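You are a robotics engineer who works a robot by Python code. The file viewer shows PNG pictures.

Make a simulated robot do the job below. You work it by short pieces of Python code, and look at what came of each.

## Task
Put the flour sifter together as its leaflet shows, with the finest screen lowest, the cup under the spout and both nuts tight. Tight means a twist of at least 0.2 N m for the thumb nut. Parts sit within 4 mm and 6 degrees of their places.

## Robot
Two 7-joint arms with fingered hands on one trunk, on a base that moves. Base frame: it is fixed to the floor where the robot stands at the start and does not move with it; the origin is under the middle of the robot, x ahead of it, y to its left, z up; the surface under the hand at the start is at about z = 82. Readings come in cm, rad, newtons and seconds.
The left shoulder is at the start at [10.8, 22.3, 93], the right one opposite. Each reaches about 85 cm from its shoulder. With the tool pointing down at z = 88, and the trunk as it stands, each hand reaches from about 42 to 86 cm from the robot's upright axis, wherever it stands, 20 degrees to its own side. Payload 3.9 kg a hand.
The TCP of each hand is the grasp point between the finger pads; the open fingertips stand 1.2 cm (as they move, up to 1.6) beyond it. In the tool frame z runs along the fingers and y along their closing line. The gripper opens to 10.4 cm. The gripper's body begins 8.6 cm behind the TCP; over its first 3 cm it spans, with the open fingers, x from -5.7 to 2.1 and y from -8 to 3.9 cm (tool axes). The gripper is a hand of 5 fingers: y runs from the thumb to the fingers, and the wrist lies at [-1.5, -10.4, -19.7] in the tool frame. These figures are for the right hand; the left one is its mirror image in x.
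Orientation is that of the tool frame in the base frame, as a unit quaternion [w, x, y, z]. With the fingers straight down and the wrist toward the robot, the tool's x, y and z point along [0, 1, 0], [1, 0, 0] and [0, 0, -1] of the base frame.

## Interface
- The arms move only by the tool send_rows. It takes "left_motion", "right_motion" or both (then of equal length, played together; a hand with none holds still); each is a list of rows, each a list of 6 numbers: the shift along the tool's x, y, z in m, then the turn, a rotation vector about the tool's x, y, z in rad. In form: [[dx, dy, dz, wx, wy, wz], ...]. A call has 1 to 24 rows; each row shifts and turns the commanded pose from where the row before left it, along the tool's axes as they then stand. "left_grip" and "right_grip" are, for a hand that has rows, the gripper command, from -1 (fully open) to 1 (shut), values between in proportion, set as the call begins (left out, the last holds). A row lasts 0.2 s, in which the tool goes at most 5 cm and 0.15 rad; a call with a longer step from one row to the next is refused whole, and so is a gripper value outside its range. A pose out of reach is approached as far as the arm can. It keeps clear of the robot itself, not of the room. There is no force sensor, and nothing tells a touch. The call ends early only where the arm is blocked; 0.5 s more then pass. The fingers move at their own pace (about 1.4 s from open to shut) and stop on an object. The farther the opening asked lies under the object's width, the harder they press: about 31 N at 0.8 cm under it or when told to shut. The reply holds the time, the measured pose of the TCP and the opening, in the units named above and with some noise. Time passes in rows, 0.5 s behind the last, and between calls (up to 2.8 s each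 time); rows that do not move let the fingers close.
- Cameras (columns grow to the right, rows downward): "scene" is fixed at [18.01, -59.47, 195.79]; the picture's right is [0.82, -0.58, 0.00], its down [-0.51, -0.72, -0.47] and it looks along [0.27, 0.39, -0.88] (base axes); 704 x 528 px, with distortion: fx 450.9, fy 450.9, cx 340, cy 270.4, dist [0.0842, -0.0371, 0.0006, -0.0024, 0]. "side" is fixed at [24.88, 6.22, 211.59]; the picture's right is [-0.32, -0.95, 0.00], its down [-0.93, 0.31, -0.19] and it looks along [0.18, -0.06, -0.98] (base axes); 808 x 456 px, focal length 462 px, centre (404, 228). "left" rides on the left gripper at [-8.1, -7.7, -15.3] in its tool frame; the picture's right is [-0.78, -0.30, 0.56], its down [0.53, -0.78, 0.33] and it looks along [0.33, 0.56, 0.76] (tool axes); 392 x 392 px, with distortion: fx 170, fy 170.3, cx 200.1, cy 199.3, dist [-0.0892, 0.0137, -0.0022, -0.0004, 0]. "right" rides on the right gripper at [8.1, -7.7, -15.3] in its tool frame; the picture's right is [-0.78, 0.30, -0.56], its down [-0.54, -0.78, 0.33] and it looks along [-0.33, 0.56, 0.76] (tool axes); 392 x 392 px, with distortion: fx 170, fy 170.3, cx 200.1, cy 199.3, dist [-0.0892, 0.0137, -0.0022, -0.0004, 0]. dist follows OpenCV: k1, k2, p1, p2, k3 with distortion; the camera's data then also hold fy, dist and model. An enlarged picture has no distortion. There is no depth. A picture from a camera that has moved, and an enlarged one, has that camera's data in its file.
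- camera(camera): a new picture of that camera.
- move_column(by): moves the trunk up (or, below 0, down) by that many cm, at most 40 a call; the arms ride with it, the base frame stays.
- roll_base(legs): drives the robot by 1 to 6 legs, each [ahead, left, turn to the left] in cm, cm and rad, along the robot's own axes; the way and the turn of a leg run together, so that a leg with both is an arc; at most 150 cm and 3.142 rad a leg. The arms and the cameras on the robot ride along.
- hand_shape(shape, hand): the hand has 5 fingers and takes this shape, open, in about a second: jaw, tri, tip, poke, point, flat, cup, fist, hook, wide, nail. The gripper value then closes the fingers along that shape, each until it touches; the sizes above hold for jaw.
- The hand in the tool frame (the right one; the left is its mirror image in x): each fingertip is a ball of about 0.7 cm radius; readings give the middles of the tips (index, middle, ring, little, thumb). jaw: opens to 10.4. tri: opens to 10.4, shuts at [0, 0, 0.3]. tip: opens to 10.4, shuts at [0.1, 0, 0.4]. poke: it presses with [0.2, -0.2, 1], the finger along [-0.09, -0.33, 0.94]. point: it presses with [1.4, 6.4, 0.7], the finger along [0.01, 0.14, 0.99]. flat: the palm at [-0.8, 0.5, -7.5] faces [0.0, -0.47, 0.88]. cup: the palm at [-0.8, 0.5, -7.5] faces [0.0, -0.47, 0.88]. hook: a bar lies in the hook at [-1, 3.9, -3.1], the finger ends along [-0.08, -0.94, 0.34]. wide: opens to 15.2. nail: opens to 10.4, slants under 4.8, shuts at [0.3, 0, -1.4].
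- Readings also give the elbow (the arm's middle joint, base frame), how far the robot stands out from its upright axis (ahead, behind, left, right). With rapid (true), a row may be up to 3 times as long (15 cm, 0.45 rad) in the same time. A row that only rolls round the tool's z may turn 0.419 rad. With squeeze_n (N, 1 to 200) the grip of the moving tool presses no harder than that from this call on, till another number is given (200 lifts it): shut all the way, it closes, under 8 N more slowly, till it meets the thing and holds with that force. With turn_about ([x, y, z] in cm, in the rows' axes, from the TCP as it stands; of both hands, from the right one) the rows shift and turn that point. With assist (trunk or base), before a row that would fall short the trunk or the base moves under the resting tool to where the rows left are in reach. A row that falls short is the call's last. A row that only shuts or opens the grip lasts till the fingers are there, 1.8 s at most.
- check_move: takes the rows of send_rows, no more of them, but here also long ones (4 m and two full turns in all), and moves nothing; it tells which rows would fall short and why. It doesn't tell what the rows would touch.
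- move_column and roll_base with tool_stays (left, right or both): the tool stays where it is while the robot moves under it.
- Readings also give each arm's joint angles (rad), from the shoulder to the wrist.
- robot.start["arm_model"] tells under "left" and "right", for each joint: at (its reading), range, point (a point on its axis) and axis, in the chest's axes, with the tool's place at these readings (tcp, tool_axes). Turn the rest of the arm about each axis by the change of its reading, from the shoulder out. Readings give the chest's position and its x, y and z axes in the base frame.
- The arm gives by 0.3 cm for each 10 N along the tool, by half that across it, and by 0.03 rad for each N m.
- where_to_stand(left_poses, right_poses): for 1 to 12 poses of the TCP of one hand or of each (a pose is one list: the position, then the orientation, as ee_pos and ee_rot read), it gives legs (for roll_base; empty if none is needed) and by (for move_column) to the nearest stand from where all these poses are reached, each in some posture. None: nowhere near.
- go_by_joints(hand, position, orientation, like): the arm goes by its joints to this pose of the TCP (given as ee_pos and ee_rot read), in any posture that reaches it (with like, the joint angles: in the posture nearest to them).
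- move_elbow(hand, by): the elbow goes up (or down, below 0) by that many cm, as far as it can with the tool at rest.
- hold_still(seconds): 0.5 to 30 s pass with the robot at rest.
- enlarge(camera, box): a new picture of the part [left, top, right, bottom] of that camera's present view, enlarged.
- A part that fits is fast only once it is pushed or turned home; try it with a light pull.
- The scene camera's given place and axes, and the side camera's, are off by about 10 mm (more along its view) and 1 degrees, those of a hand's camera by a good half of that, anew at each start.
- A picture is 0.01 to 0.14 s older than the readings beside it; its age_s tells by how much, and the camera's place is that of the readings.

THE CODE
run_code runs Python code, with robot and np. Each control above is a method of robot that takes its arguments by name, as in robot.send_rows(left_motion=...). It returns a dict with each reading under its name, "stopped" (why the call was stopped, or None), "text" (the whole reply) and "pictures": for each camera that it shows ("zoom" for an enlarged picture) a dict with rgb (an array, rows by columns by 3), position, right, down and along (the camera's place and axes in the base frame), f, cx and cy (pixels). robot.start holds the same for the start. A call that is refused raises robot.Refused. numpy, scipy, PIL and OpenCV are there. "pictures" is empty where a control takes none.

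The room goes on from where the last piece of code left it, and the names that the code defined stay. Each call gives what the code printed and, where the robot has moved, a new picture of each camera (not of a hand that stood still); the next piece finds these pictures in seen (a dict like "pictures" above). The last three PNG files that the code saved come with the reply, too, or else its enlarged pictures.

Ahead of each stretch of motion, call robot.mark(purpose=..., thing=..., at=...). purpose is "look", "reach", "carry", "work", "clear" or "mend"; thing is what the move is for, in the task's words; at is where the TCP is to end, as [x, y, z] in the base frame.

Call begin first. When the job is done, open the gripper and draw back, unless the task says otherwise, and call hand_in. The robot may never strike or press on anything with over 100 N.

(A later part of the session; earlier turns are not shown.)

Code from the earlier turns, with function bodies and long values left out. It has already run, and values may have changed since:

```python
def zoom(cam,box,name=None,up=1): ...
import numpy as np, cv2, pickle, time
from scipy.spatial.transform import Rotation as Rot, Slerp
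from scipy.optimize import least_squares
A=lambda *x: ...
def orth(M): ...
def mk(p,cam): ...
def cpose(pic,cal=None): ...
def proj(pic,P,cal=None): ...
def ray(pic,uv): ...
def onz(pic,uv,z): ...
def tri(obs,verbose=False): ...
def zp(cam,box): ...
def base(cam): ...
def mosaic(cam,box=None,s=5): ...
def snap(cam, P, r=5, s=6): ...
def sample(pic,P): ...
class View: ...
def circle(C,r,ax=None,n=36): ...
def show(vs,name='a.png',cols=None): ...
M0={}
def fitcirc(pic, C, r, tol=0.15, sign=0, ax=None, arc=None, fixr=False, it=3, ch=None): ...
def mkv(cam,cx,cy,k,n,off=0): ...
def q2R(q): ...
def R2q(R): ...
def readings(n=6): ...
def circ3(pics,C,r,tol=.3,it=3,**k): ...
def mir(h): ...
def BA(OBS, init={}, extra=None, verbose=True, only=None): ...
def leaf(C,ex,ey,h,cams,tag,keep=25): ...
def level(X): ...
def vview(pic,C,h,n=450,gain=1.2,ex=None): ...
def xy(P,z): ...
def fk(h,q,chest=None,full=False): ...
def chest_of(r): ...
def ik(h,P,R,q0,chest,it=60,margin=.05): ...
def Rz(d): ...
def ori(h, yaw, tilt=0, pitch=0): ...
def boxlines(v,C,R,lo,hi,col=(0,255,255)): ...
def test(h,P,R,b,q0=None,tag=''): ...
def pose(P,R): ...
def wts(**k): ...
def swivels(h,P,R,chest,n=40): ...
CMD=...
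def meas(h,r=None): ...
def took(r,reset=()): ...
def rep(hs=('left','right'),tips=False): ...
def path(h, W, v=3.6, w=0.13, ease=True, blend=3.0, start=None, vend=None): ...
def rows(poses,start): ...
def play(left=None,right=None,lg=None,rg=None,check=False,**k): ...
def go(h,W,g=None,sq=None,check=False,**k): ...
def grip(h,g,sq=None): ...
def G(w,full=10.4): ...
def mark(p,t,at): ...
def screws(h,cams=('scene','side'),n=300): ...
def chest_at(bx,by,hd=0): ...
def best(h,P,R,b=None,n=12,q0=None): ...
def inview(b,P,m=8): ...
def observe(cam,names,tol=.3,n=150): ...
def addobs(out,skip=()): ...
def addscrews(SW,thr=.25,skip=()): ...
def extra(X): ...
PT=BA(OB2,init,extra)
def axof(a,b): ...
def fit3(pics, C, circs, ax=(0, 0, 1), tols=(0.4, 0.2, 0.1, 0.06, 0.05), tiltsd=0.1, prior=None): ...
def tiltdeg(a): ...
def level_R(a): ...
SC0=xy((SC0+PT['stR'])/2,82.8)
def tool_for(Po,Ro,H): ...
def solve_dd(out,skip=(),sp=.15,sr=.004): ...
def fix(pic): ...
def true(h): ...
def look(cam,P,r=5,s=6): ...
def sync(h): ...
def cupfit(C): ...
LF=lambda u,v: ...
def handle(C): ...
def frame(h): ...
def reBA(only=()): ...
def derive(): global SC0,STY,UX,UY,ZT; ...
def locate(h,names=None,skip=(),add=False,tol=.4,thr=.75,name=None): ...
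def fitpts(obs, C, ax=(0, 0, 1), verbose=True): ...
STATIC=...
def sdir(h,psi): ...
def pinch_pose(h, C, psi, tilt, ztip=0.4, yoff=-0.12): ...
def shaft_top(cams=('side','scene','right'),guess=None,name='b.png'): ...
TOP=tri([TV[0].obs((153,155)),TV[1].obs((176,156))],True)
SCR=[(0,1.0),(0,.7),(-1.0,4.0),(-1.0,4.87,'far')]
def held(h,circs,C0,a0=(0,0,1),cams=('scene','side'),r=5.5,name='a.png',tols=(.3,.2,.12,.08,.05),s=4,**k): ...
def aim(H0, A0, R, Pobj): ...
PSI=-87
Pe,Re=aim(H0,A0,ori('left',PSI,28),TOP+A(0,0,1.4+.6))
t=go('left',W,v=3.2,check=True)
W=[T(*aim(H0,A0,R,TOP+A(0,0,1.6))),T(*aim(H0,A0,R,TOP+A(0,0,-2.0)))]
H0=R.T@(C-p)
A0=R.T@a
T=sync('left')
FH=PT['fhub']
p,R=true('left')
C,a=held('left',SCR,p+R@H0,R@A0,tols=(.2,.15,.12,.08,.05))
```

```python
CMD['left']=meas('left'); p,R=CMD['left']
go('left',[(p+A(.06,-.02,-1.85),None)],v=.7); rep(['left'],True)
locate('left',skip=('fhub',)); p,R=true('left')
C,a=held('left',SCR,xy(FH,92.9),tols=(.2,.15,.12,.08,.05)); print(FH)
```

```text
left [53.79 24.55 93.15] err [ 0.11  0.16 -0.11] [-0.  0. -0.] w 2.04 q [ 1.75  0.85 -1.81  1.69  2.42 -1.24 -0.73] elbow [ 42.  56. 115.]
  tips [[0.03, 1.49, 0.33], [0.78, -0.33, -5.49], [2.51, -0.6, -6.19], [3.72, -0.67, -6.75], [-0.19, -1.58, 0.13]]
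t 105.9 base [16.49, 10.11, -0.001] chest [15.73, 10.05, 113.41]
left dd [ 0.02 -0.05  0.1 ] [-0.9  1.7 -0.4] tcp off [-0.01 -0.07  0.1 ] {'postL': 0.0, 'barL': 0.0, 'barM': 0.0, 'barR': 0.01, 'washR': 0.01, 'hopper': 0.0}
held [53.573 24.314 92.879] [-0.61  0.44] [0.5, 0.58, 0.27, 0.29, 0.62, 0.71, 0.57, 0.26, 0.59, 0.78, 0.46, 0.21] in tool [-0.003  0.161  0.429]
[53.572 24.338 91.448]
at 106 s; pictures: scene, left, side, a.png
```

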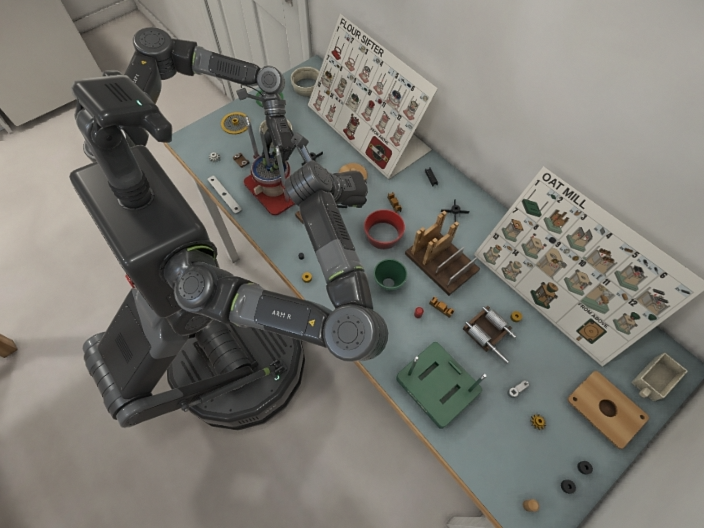

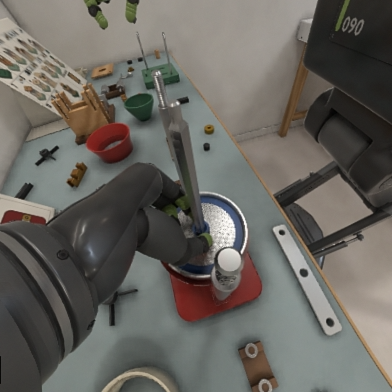

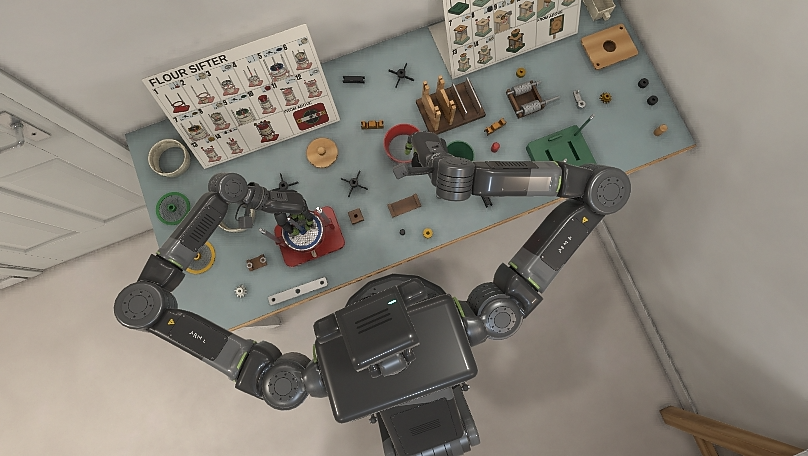

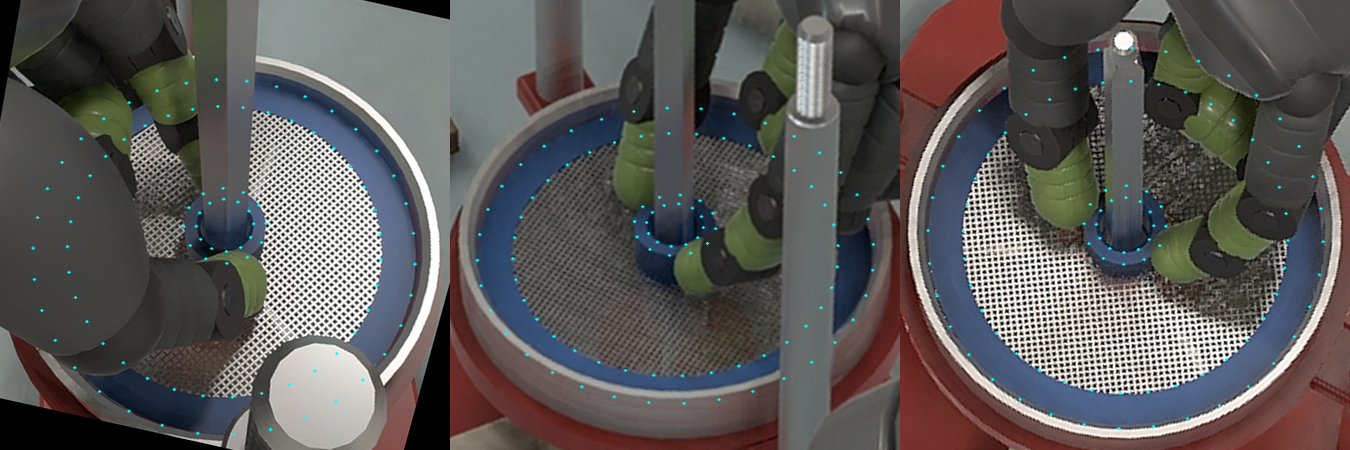

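```python
CMD['left']=meas('left'); p,R=CMD['left']
def pinch_pose(h,C,psi,tilt,ztip=.4,yoff=-.05,xoff=None):
    R=ori(h,psi,tilt); xo=xoff if xoff is not None else (-.12 if h=='left' else 0.05)
    return A(C)-R@A(xo,yoff,ztip),R
Pa,Ra=pinch_pose('left',PT['padA']+A(0,0,-.55),-44,28)
mark('clear','blue screen',p+A(8,0,3))
grip('left',G(3.8))
W=[(p+A(1,0,2.5),R),(p+A(8.5,.5,3),R),(Pa+A(-1.5,0,8),ori('left',-52,28)),(Pa+A(0,0,3.5),Ra)]
mark('reach','paddle',Pa)
go('left',W,v=2.8,blend=2); rep(['left'],True)
STATIC=[s for s in STATIC if s!='fhub']
locate('left',add=True)
def paddle_heading(pic,C,h0,z=-.7):
    # heading of the blades from their top edges
    best_=None
    for hd in np.arange(h0-8,h0+8,.25):
        sc=0
        for k in range(4):
            M=Rz(hd+90*k); L=A([A(C)+M@A(r,0,z) for r in np.linspace(2,4,12)]); sc+=sum(w*sample(pic,(L+M@A(0,o,0))[None]).astype(float).mean() for o,w in((-.07,-1),(0,-1),(.07,-1)))
        if best_ is None or sc>best_[0]: best_=(sc,hd)
    return best_[1]
def blades(v,C,hd,z=-.7):
    for k in range(4):
        M=Rz(hd+90*k); v.line(A([A(C)+M@A(r,0,z) for r in(1.3,4.2)]))
    v.line(A([A(C)+Rz(hd+45+90*k)@A(.72,0,0) for k in range(4)]),(255,0,255),True); return v
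pcs=[look('left',PT['padA'],5,4),M0['side'],look('scene',PT['padA'],5)]
show([blades(View(q,PT['padA'],4.5,550,'top',1.6),PT['padA'],1.0) for q in pcs],'a.png')
```

```text
left [70.36 27.33 87.18] err [ 0.1  -0.14 -0.02] [-1.3  4.4 -2.6] w 3.95 q [ 1.61  0.79 -1.85  1.3   2.4  -0.85 -0.5 ] elbow [ 44.  54. 113.]
  tips [[0.0, 2.6, 0.39], [0.93, -0.47, -4.68], [2.48, -0.69, -5.46], [3.6, -0.79, -6.08], [0.04, -2.75, 0.28]]
t 110.6 base [16.49, 10.11, -0.001] chest [15.41, 10.06, 113.95]
left dd [-0.   -0.01  0.02] [-0.5  0.  -0. ] tcp off [-0.   -0.02  0.02] {'padB': 0.0}
at 111 s; pictures: scene, left, side, a.png
```

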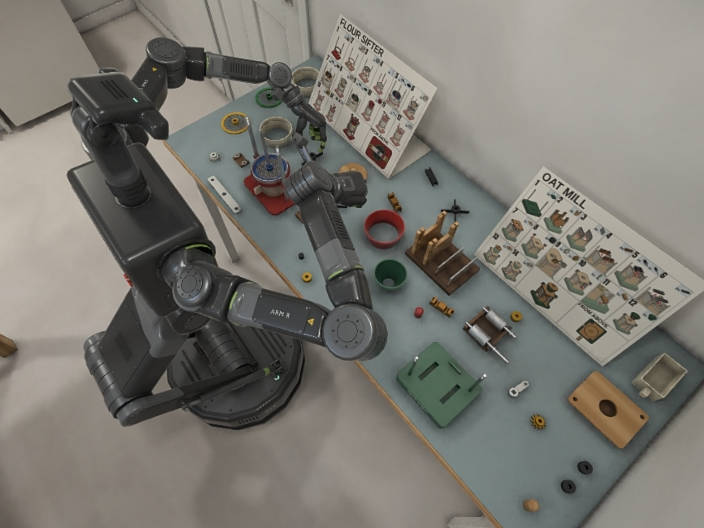

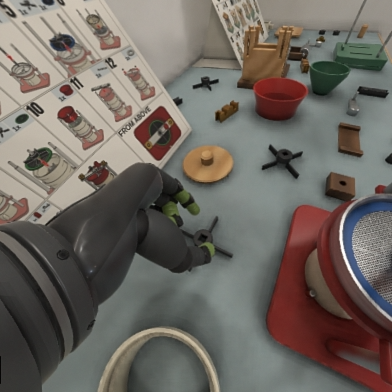

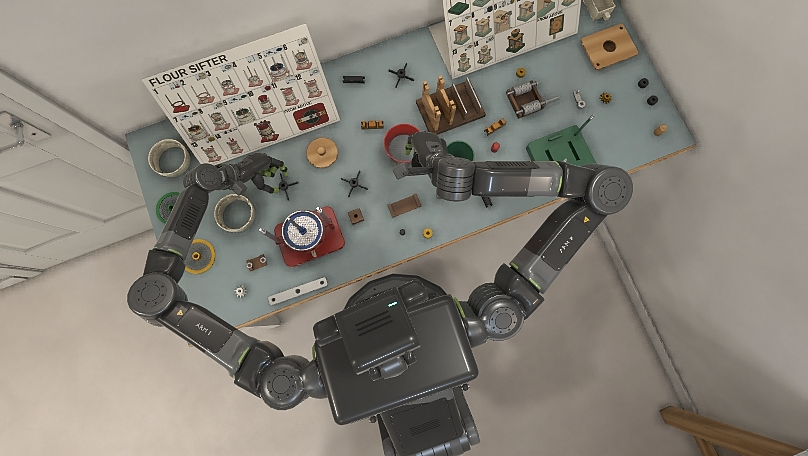

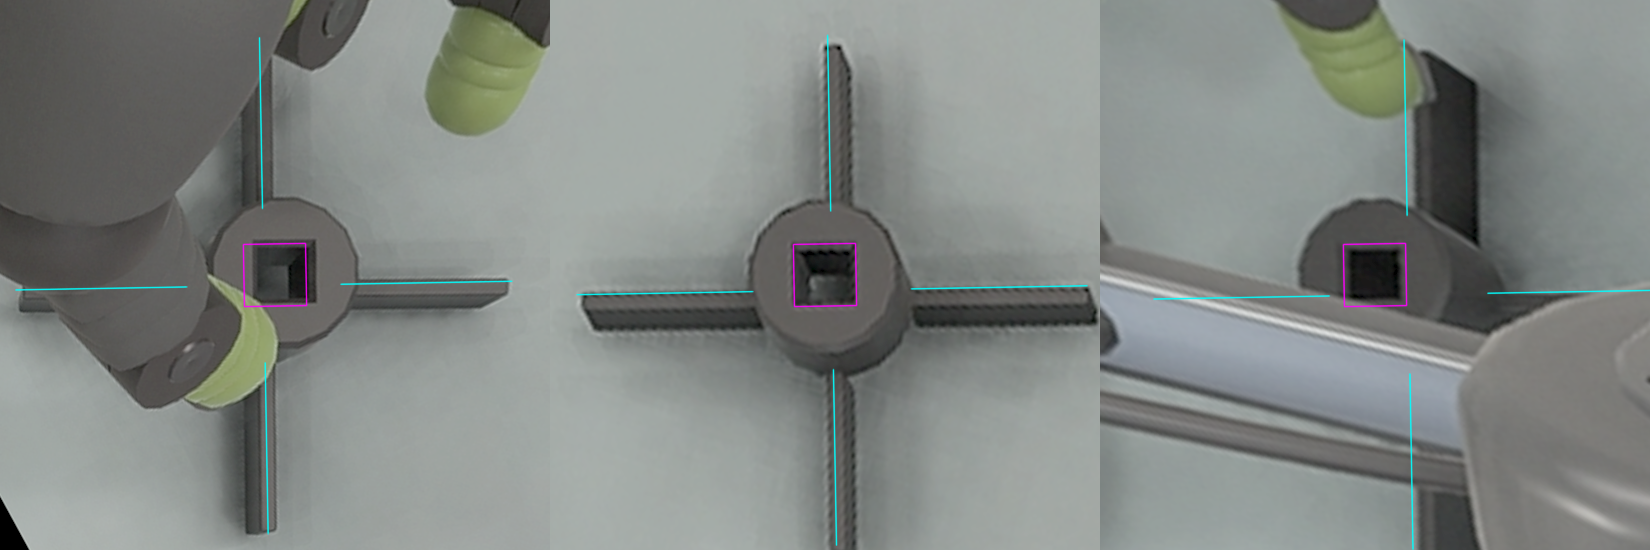

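```python
TV=shaft_top(('side','scene'),TOP,None)
sv=[View(v.pic,TOP-A(0,0,1.25),1.2,400,'top',1.3) for v in TV]
T=sync('left'); off=A(.06,-.15,0)
go('left',[T(Pa+off,Ra)],v=1.3); rep(['left'],True)
grip('left',1,sq=8); rep(['left'],True)
STATIC.remove('padA')
mark('carry','paddle',xy(SC0,94))
CMD['left']=meas('left'); p,R=CMD['left']
go('left',[(p+A(0,0,6),None),(A(66,26,106),ori('left',-70,28)),(A(59,25,111),ori('left',-87,28))],v=3.2,blend=3); rep(['left'],True)
locate('left'); p,R=true('left')
C0=p+R@A(-.12,-.2,.4)+A(0,0,.55)
pcs=[look(c,C0,5,4 if c=='left' else 6) for c in('left','scene','side')]
PV=[View(q,C0,4.8,500,'top',1.6).mark(C0) for q in pcs]
show(PV,'a.png'); show([v.img for v in sv]+[cv2.resize(v.img,(400,400)) for v in TV],'b.png')
```

```text
left [70.4  27.26 83.77] err [ 0.08 -0.08  0.09] [-7.3 -3.7  6.3] w 3.95 q [ 1.55  0.77 -1.85  1.26  2.43 -0.8  -0.57] elbow [ 44.  54. 111.]
  tips [[0.0, 2.6, 0.39], [0.93, -0.47, -4.68], [2.48, -0.69, -5.46], [3.6, -0.79, -6.08], [0.04, -2.75, 0.28]]
t 111.8 base [16.49, 10.11, -0.001] chest [15.42, 10.06, 113.91]
left [70.39 27.29 83.77] err [ 0.07 -0.05  0.09] [-5.1 -2.8  7.7] w 2.1 q [ 1.55  0.77 -1.85  1.26  2.43 -0.8  -0.56] elbow [ 44.  54. 111.]
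  tips [[0.05, 1.48, 0.39], [0.87, -0.26, -4.91], [2.43, -0.7, -5.73], [3.6, -0.84, -6.33], [0.0, -2.02, 0.3]]
t 113.2 base [16.49, 10.11, -0.001] chest [15.42, 10.06, 113.91]
left [ 58.85  24.89 110.77] err [-0.15 -0.11 -0.23] [ 3.  -5.9  0.5] w 1.95 q [ 1.98  0.71 -1.68  1.36  2.57 -1.58 -0.62] elbow [ 44.  52. 122.]
  tips [[-0.08, 1.59, 0.46], [0.87, -0.23, -5.9], [2.52, -0.39, -6.54], [3.63, -0.54, -7.01], [-0.08, -1.89, 0.32]]
t 116.0 base [16.49, 10.11, -0.001] chest [15.37, 10.03, 113.99]
left dd [0.1  0.01 0.04] [-4.1  3.4 -1.4] tcp off [ 0.03 -0.06  0.07] {'postL': 0.01, 'postR': 0.01, 'barL': 0.01, 'barM': 0.0, 'barR': 0.0, 'ring1': 0.01, 'washL': 0.01, 'washR': 0.0, 'padC': 0.03}
at 116 s; pictures: scene, left, side, a.png, b.png
```

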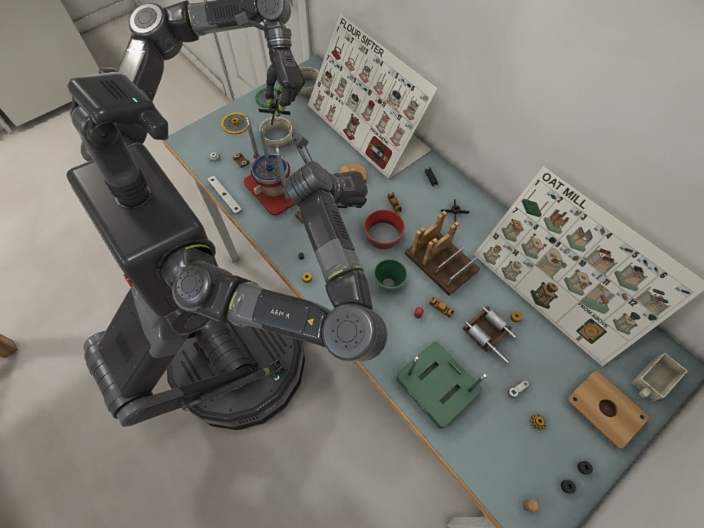

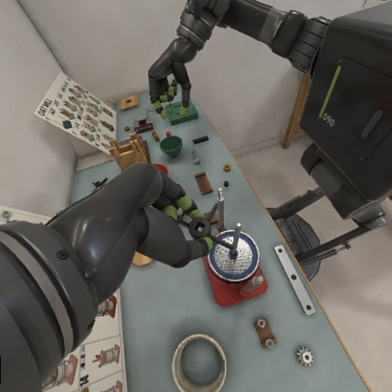

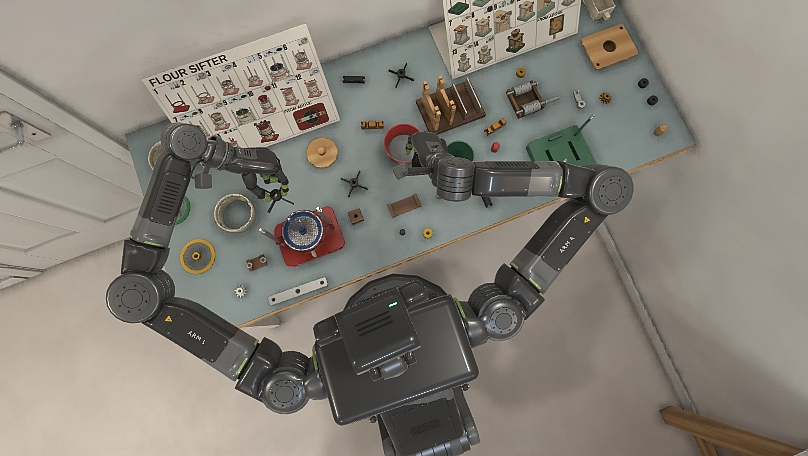

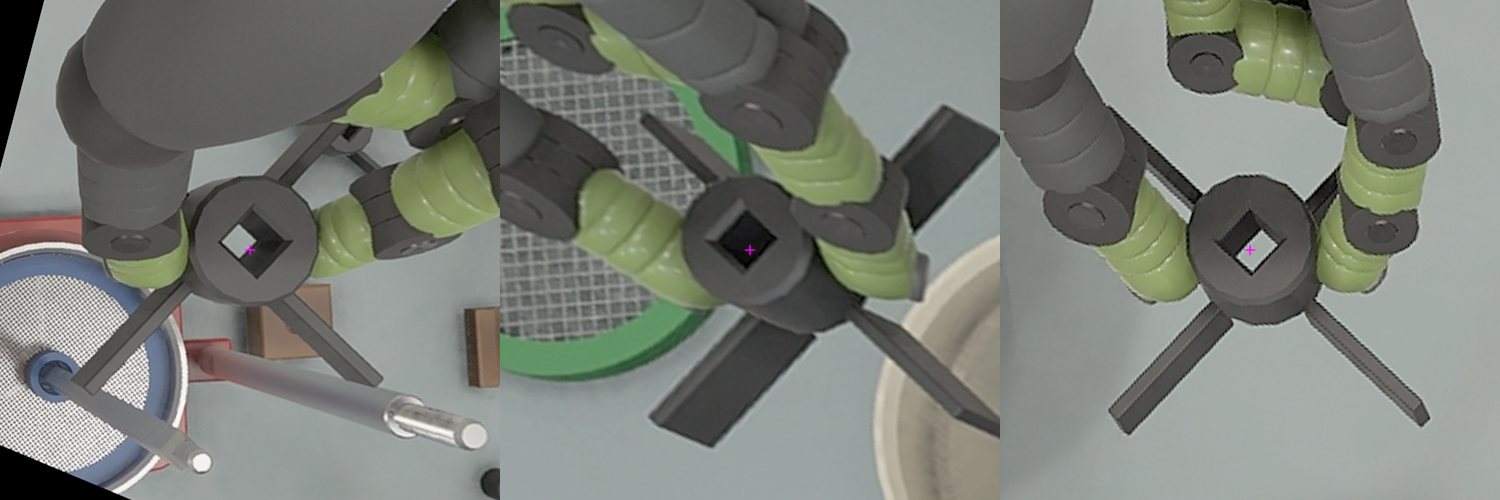

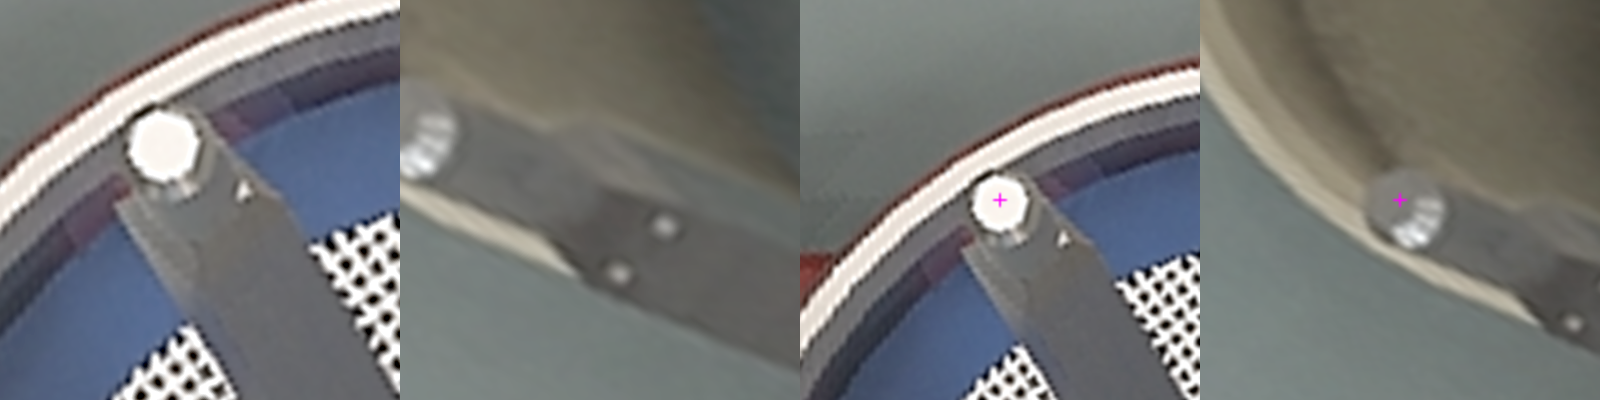

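```python
def fitpose(obs,C,R0,verbose=True,sr=.3):
    # obs: (view,(u,v),model point)
    def res(x):
        R=Rot.from_rotvec(x[3:]).as_matrix()@R0
        return np.r_[np.concatenate([(v.uv(x[:3]+R@A(m))-A(uv))/v.k for v,uv,m in obs]),x[3:]*.02/sr]
    s=least_squares(res,np.r_[C,0,0,0],loss='soft_l1',f_scale=.04); R=Rot.from_rotvec(s.x[3:]).as_matrix()@R0
    if verbose: print('pose',s.x[:3],'tilt',tiltdeg(R[:,2]),'heading',round(np.degrees(np.arctan2(R[1,0],R[0,0])),1),'res',np.round(np.linalg.norm(s.fun[:-3].reshape(-1,2),axis=1),2))
    return s.x[:3],R
def padlines(v,C,R):
    v.line(A([C+R@A(x,y,0) for x,y in((.5,.5),(-.5,.5),(-.5,-.5),(.5,-.5))]),(255,0,255),True); v.circ(C,1.2,ax=R[:,2],dots=16)
    for k in range(4):
        M=R@Rz(90*k); v.line(A([C+M@A(r,0,z) for r,z in((1.3,-1),(4.15,-1),(4.15,-2.2),(1.3,-2.2))]))
    return v
cor=[(.5,-.5,0),(-.5,-.5,0),(-.5,.5,0),(.5,.5,0)]  # with heading 45: top, right, bottom, left
ob=[]
for v,pts in zip(PV,[[(254,205),(292,241),(257,278),(219,242)],[(242,200),(279,235),(244,272),(206,237)],[(249,204),(286,240),(251,277),(213,241)]]):
    ob+=[(v,q,m) for q,m in zip(pts,cor)]
ob+=[(PV[2],(112,411),(0,4.15,-1)),(PV[2],(126,432),(0,4.15,-2.2)),(PV[2],(421,403),(-4.15,0,-1)),(PV[1],(154,420),(0,4.15,-1)),(PV[1],(208,444),(0,4.15,-2.2)),(PV[1],(446,108),(0,-4.15,-1)),(PV[1],(148,119),(4.15,0,-1)),(PV[0],(379,384),(-4.15,0,-1)),(PV[0],(92,390),(0,4.15,-1))]
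Cp,Rp=fitpose(ob,C0,Rz(47))
vs=[padlines(View(q,C0,4.8,450,'top',1.6),Cp,Rp) for q in pcs]
ps=look('left',TOP-A(0,0,1),1.5)
def sq(v,C,hd,s=.36,col=(255,0,255)): return v.line(A([A(C)+Rz(hd+45+90*k)@A(s*2**.5,0,0) for k in range(4)]),col,True)
vs.append(sq(View(ps,TOP-A(0,0,1.25),1.1,450,'top',1.3),TOP-A(0,0,1.25),48).mark(TOP))
show(vs,'a.png')
```

```text
pose [ 58.745  24.981 111.237] tilt [0.95 0.64] heading 46.4 res [0.02 0.02 0.01 0.02 0.03 0.03 0.04 0.04 0.04 0.05 0.04 0.03 0.02 0.   0.12 0.12 0.08 0.02 0.05 0.11 0.04]
at 116 s; pictures: a.png
```

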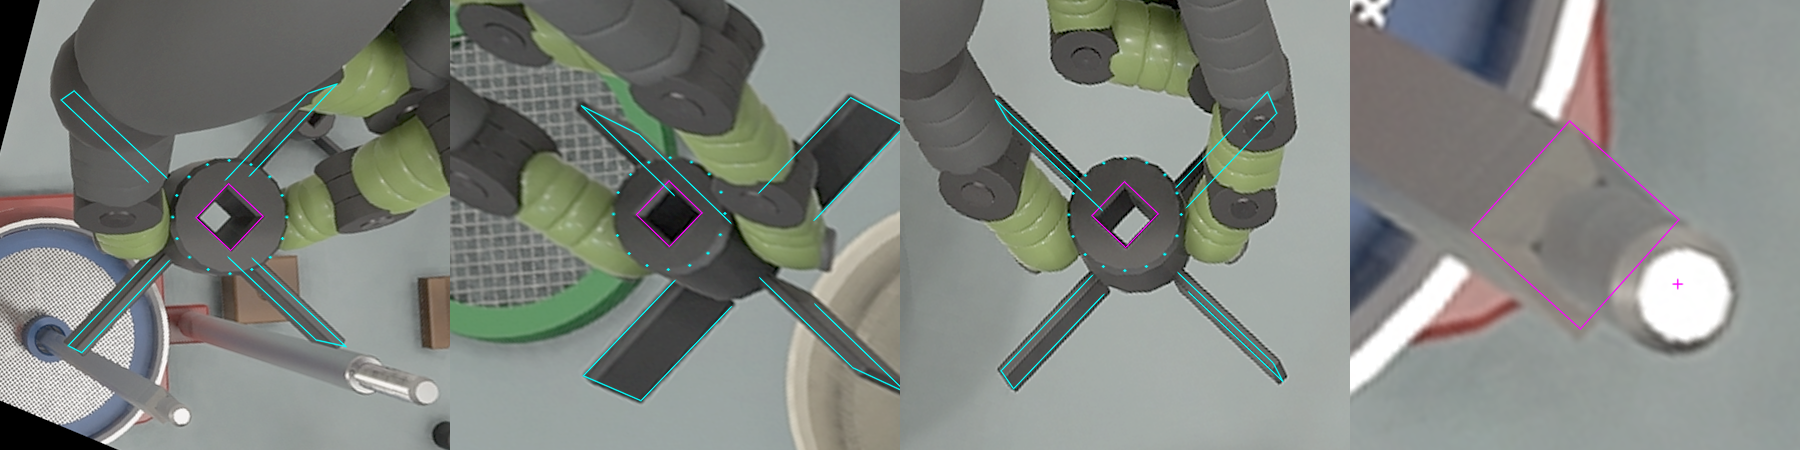

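```python
p,R=true('left'); HOLD=(R.T@(Cp-p),R.T@Rp); T=sync('left'); SHD=48.2
go('left',[T(*tool_for(TOP+A(.3,0,3.4),Rz(SHD),HOLD)),T(*tool_for(TOP+A(0,0,1.7),Rz(SHD),HOLD))],v=1.6,blend=.8); rep(['left'],True)
locate('left'); p,R=true('left'); Cp,Rp=p+R@HOLD[0],R@HOLD[1]
def padviews(C,R,h='left',hh=2.0,cams=('scene','side')):
    pcs=[look(c,C,4.5,4 if c==h else 6) for c in(h,)+tuple(cams)]
    vs=[padlines(View(q,C,hh,400,'top',1.7),C,R).mark(TOP,(255,255,0)) for q in pcs]
    vs2=[padlines(View(q,C,5,400,'top',1.6),C,R) for q in pcs]
    show(vs+vs2,'a.png',len(pcs)); return vs,vs2
PV,PV2=padviews(Cp,Rp); print(Cp,tiltdeg(Rp[:,2]))
```

```text
left [ 53.78  24.25 108.46] err [ 0.05 -0.03  0.12] [-2.5  7.  -4.4] w 1.96 q [ 1.98  0.85 -1.68  1.66  2.53 -1.43 -0.52] elbow [ 41.  56. 121.]
  tips [[-0.08, 1.59, 0.46], [0.87, -0.23, -5.9], [2.52, -0.39, -6.54], [3.63, -0.54, -7.01], [-0.12, -1.85, 0.37]]
t 117.9 base [16.49, 10.11, -0.001] chest [15.41, 9.95, 114.03]
left dd [-0.    0.01 -0.07] [-2.8  2.3 -1. ] tcp off [-0.05 -0.04 -0.05] {'postR': 0.01, 'barL': 0.01, 'barM': 0.01, 'barR': 0.01, 'washL': 0.0, 'washR': 0.0, 'nut1': 0.01, 'padC': 0.02}
[ 53.59   24.357 108.808] [0.33 0.07]
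at 118 s; pictures: scene, left, side, a.png
```

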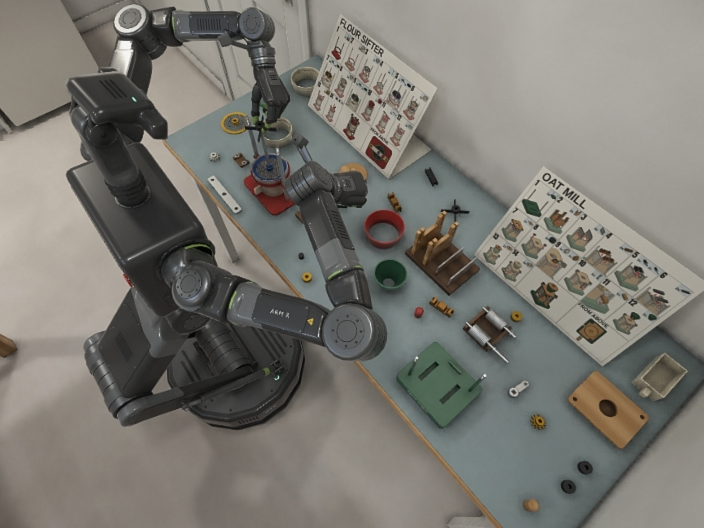

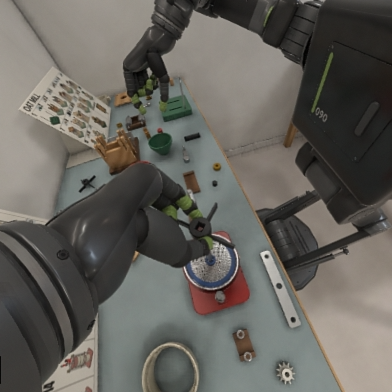

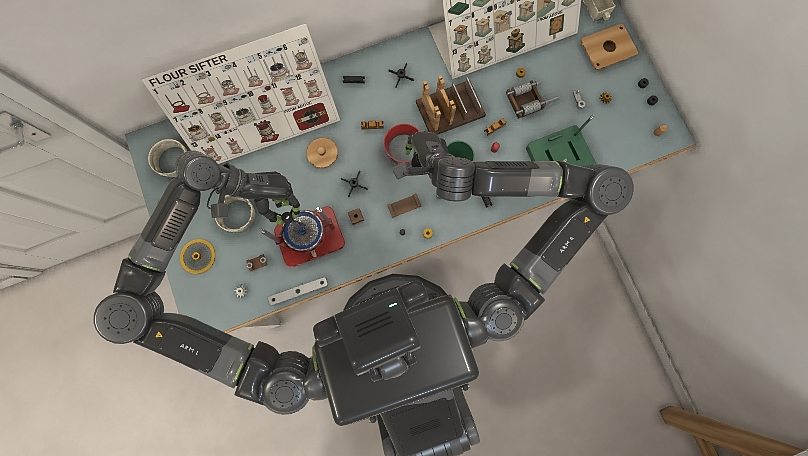

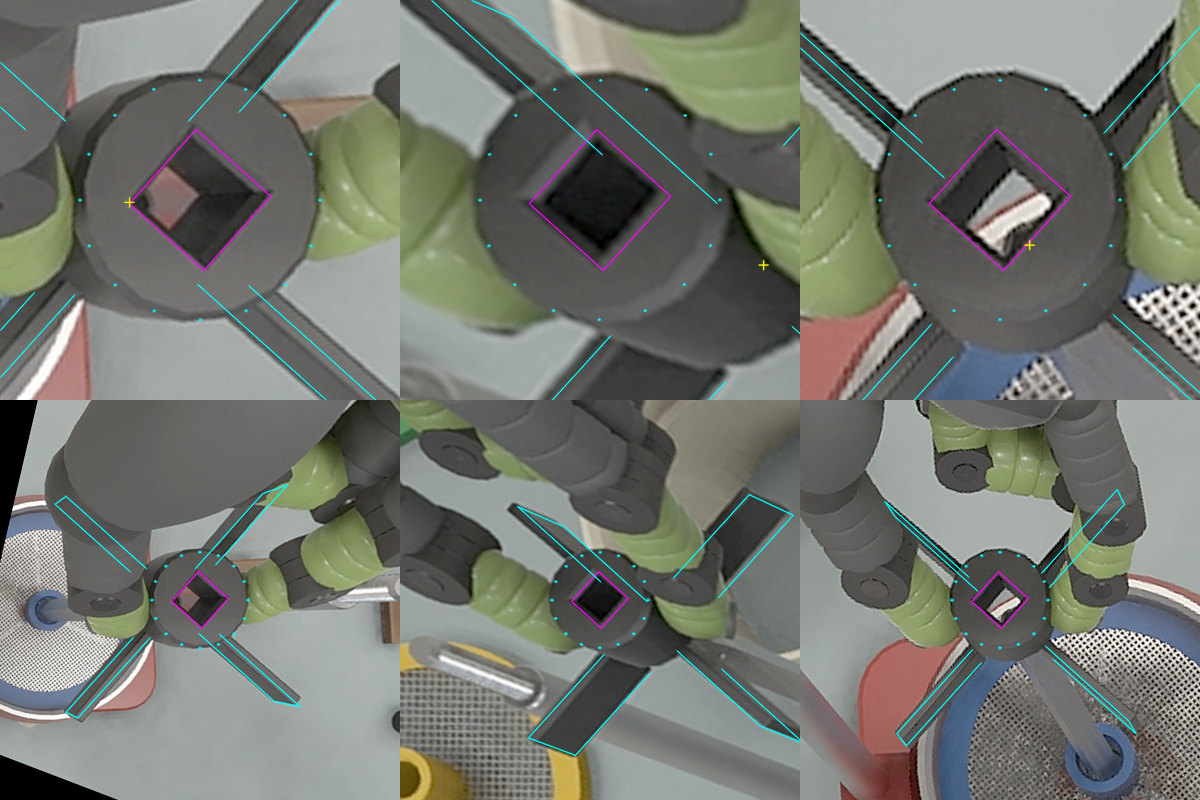

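```python
T=sync('left')
go('left',[T(*tool_for(TOP+A(-.02,0,-2.0),Rz(SHD),HOLD))],v=.55); rep(['left'],True)
locate('left'); p,R=true('left'); Cp,Rp=p+R@HOLD[0],R@HOLD[1]
PV,PV2=padviews(Cp,Rp); print(Cp,tiltdeg(Rp[:,2]))
```

```text
left [ 53.87  24.35 104.79] err [0.08 0.1  0.03] [ 5.3  1.8 -3.5] w 1.96 q [ 1.93  0.87 -1.72  1.7   2.49 -1.36 -0.56] elbow [ 41.  56. 120.]
  tips [[-0.08, 1.59, 0.46], [0.87, -0.23, -5.9], [2.52, -0.39, -6.54], [3.63, -0.54, -7.01], [-0.12, -1.85, 0.37]]
t 120.2 base [16.49, 10.11, -0.001] chest [15.41, 9.96, 114.04]
left dd [0.11 0.13 0.01] [-3.4  3.5  0.8] tcp off [0.06 0.07 0.03] {'postR': 0.01, 'barL': 0.01, 'barM': 0.01, 'barR': 0.0, 'washL': 0.0, 'washR': 0.0, 'nut1': 0.02, 'padC': 0.02}
[ 53.786  24.567 105.225] [ 0.17 -0.27]
at 120 s; pictures: scene, left, side, a.png
```

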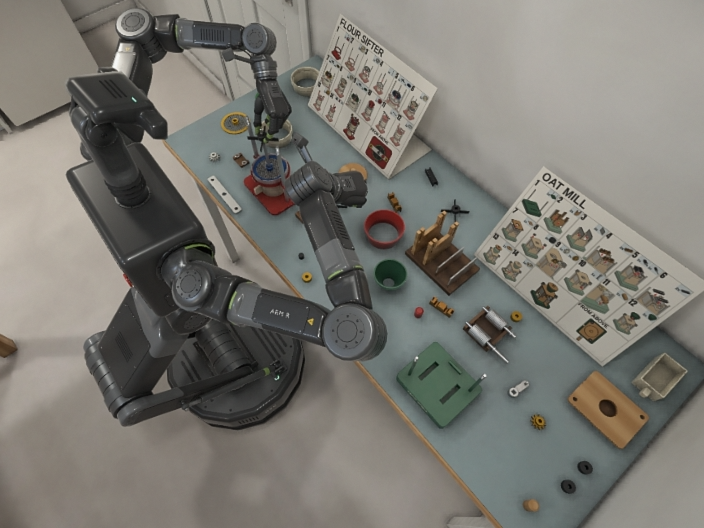

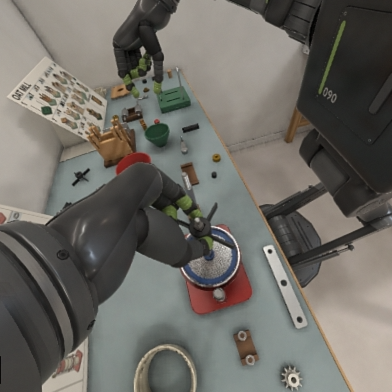

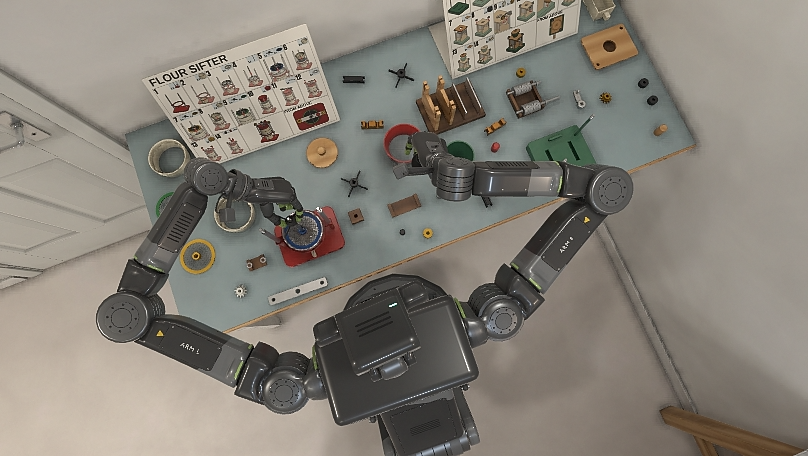

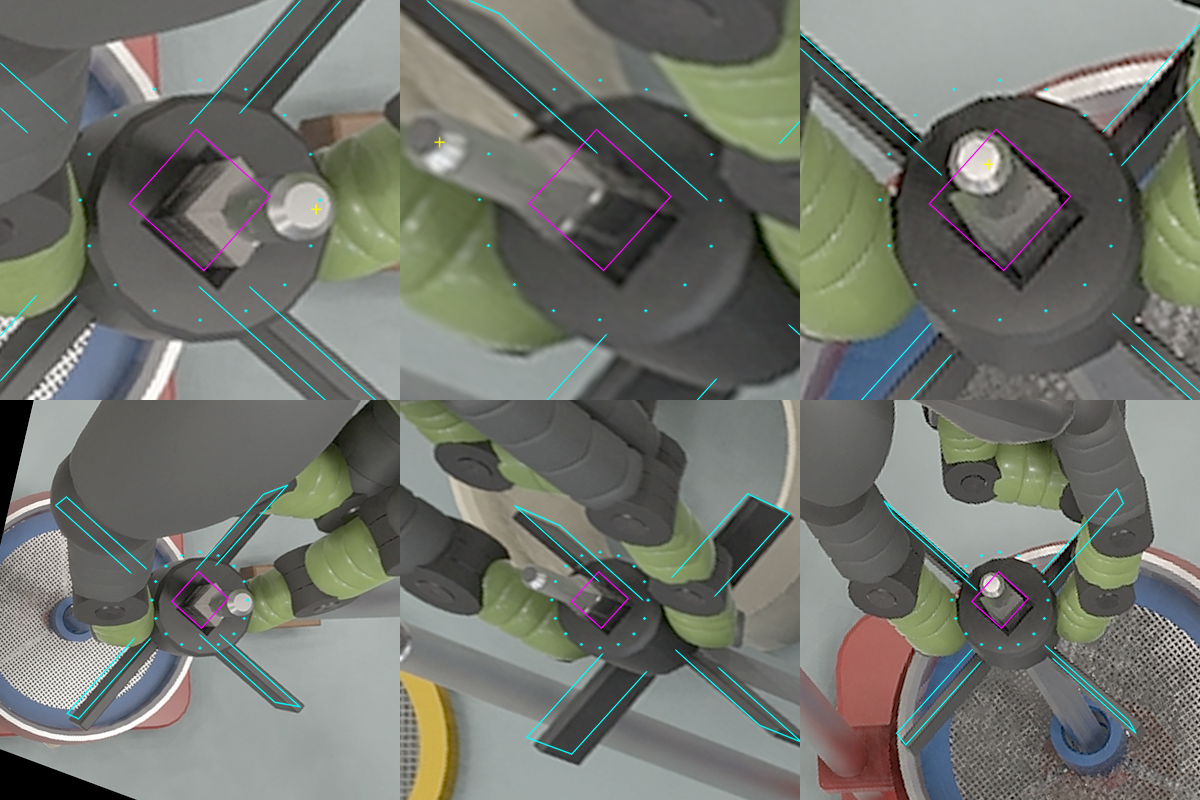

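```python
CMD['left']=meas('left'); p,R=CMD['left']
go('left',[(p+A(-.05,-.05,94.15-105.2),None)],v=1.6); rep(['left'],True)
locate('left'); Cp=xy(FH,94.1)
PV,PV2=padviews(Cp,Rz(SHD))
```

```text
left [53.89 24.22 93.79] err [ 0.07 -0.08  0.05] [-1.9 -0.1  0.5] w 1.96 q [ 1.74  0.87 -1.81  1.72  2.38 -1.2  -0.7 ] elbow [ 42.  56. 116.]
  tips [[-0.08, 1.51, 0.32], [0.87, -0.23, -5.9], [2.52, -0.39, -6.54], [3.63, -0.54, -7.01], [-0.12, -1.85, 0.37]]
t 122.2 base [16.49, 10.11, -0.001] chest [15.33, 10.05, 114.12]
left dd [ 0.1  -0.02  0.  ] [-2.7  4.  -0.2] tcp off [ 0.03 -0.07  0.02] {'postL': 0.01, 'barL': 0.0, 'barM': 0.0, 'barR': 0.01, 'washR': 0.0, 'hopper': 0.0}
at 122 s; pictures: scene, left, side, a.png
```

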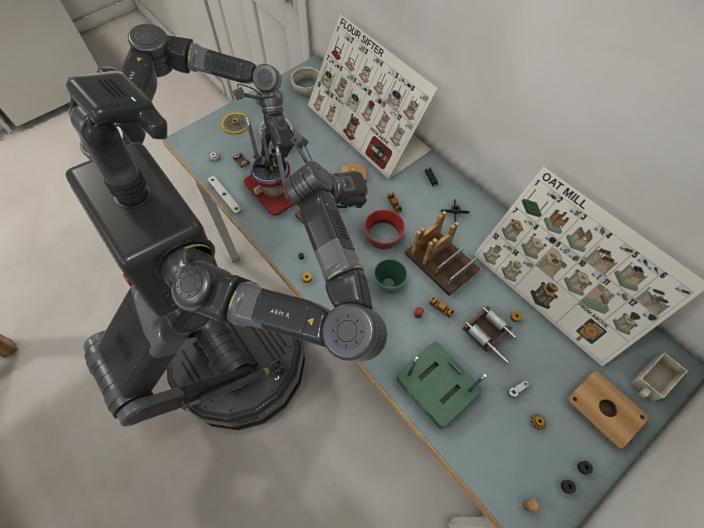

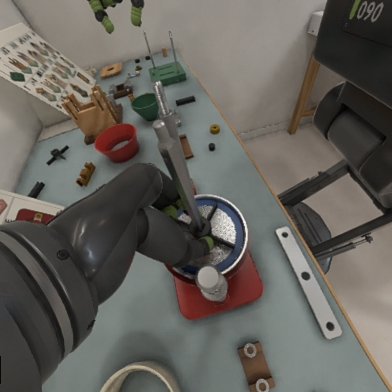

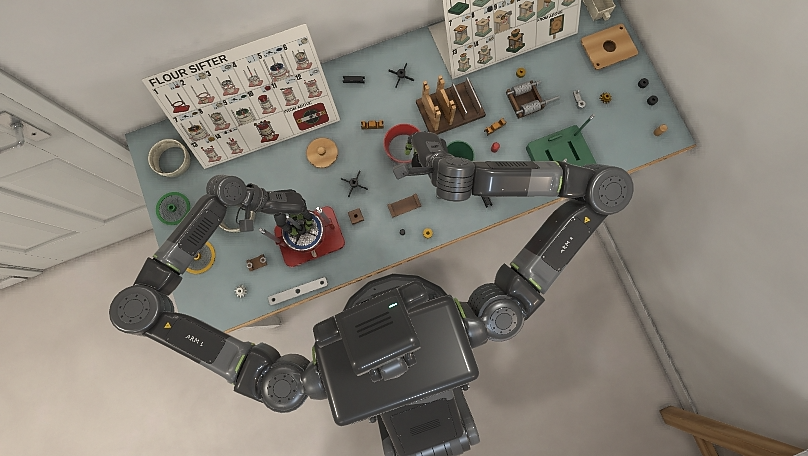

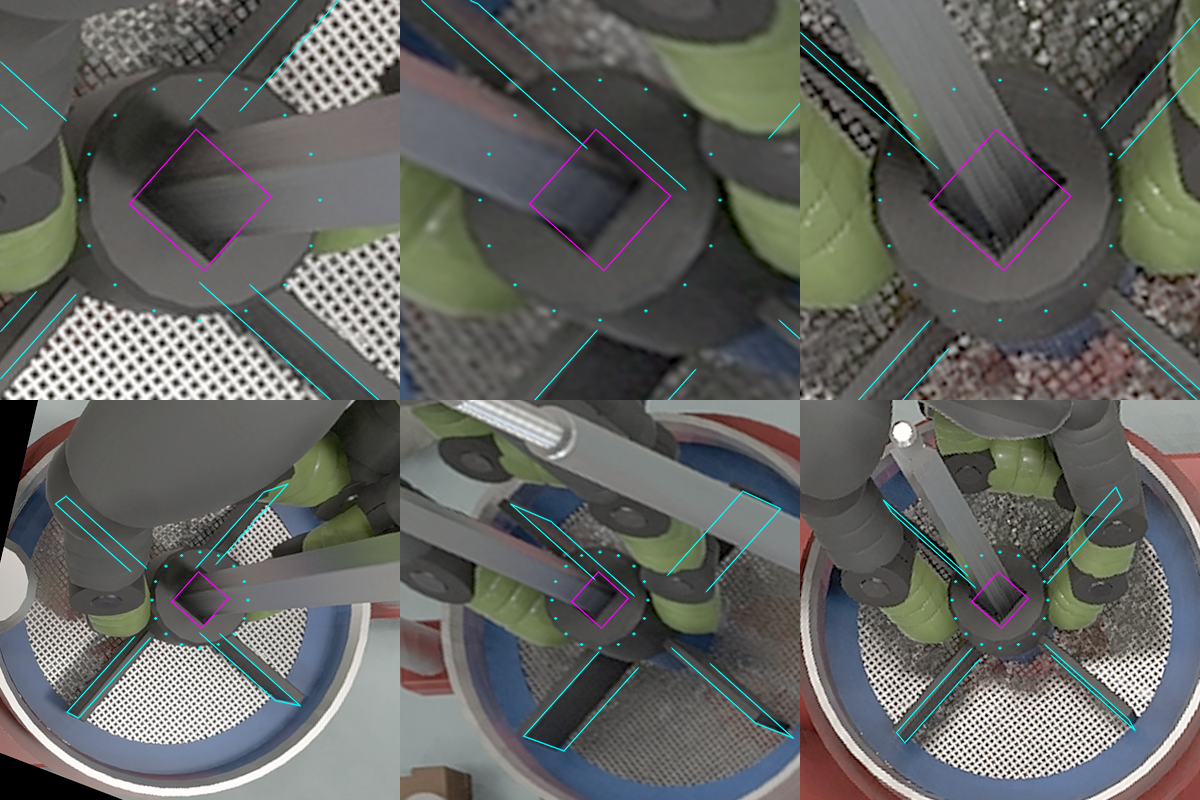

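```python
CMD['left']=meas('left'); p,R=CMD['left']
mark('clear','paddle',p+A(9,1,3))
grip('left',G(3.8))
RPSI=-50
def ring_pose(C,psi,r=5.0,dz=-1.5):
    return pinch_pose('left',A(C)+Rz(psi)@A(r,0,dz),psi,28,ztip=.33,yoff=0)
Pr,Rr=ring_pose(PT['ring1'],RPSI); print(Pr)
W=[(p+A(.8,0,2.5),R),(p+A(9,1,3),R),(Pr+A(-1,-3,8),Rr),(Pr+A(0,0,5.5),Rr)]
mark('reach','ring',Pr)
go('left',W,v=3,blend=2)
took(robot.hand_shape(shape='tri',hand='left'),('left',)); rep(['left'],True)
pcs=[look(c,xy(FH,94),5) for c in('scene','side')]
vs=[padlines(View(q,xy(FH,94.1),6,450,'top',1.5),xy(FH,94.1),Rz(SHD)) for q in pcs]
locate('left',names=['ring1','padB','washR','washL','yellow','green','barL','barM'],name='b.png')
vs.append(View(look('left',PT['ring1'],6,3),PT['ring1'],7.5,450,'cam',1.2).circ(PT['ring1'],5.29)); show(vs,'a.png')
```

```text
[69.459 38.465 84.722]
left [69.35 38.5  90.26] err [0. 0. 0.] [0. 0. 0.] w 9.52 q [ 1.63  0.9  -1.79  1.09  2.48 -1.2  -0.76] elbow [ 41.  57. 113.]
  tips [[-0.83, 5.39, 0.39], [0.86, 5.35, 0.44], [2.49, -0.73, -5.57], [3.64, -0.82, -6.18], [0.04, -5.86, 0.16]]
t 128.5 base [16.49, 10.11, -0.001] chest [15.4, 10.1, 113.88]
left dd [-0.11  0.07  0.06] [-0.   0.6  1.9] tcp off [-0.11  0.07  0.06] {'ring1': 0.01, 'padB': 0.02, 'washR': 0.01, 'washL': 0.0}
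at 137 s; pictures: scene, left, side, b.png, a.png
```

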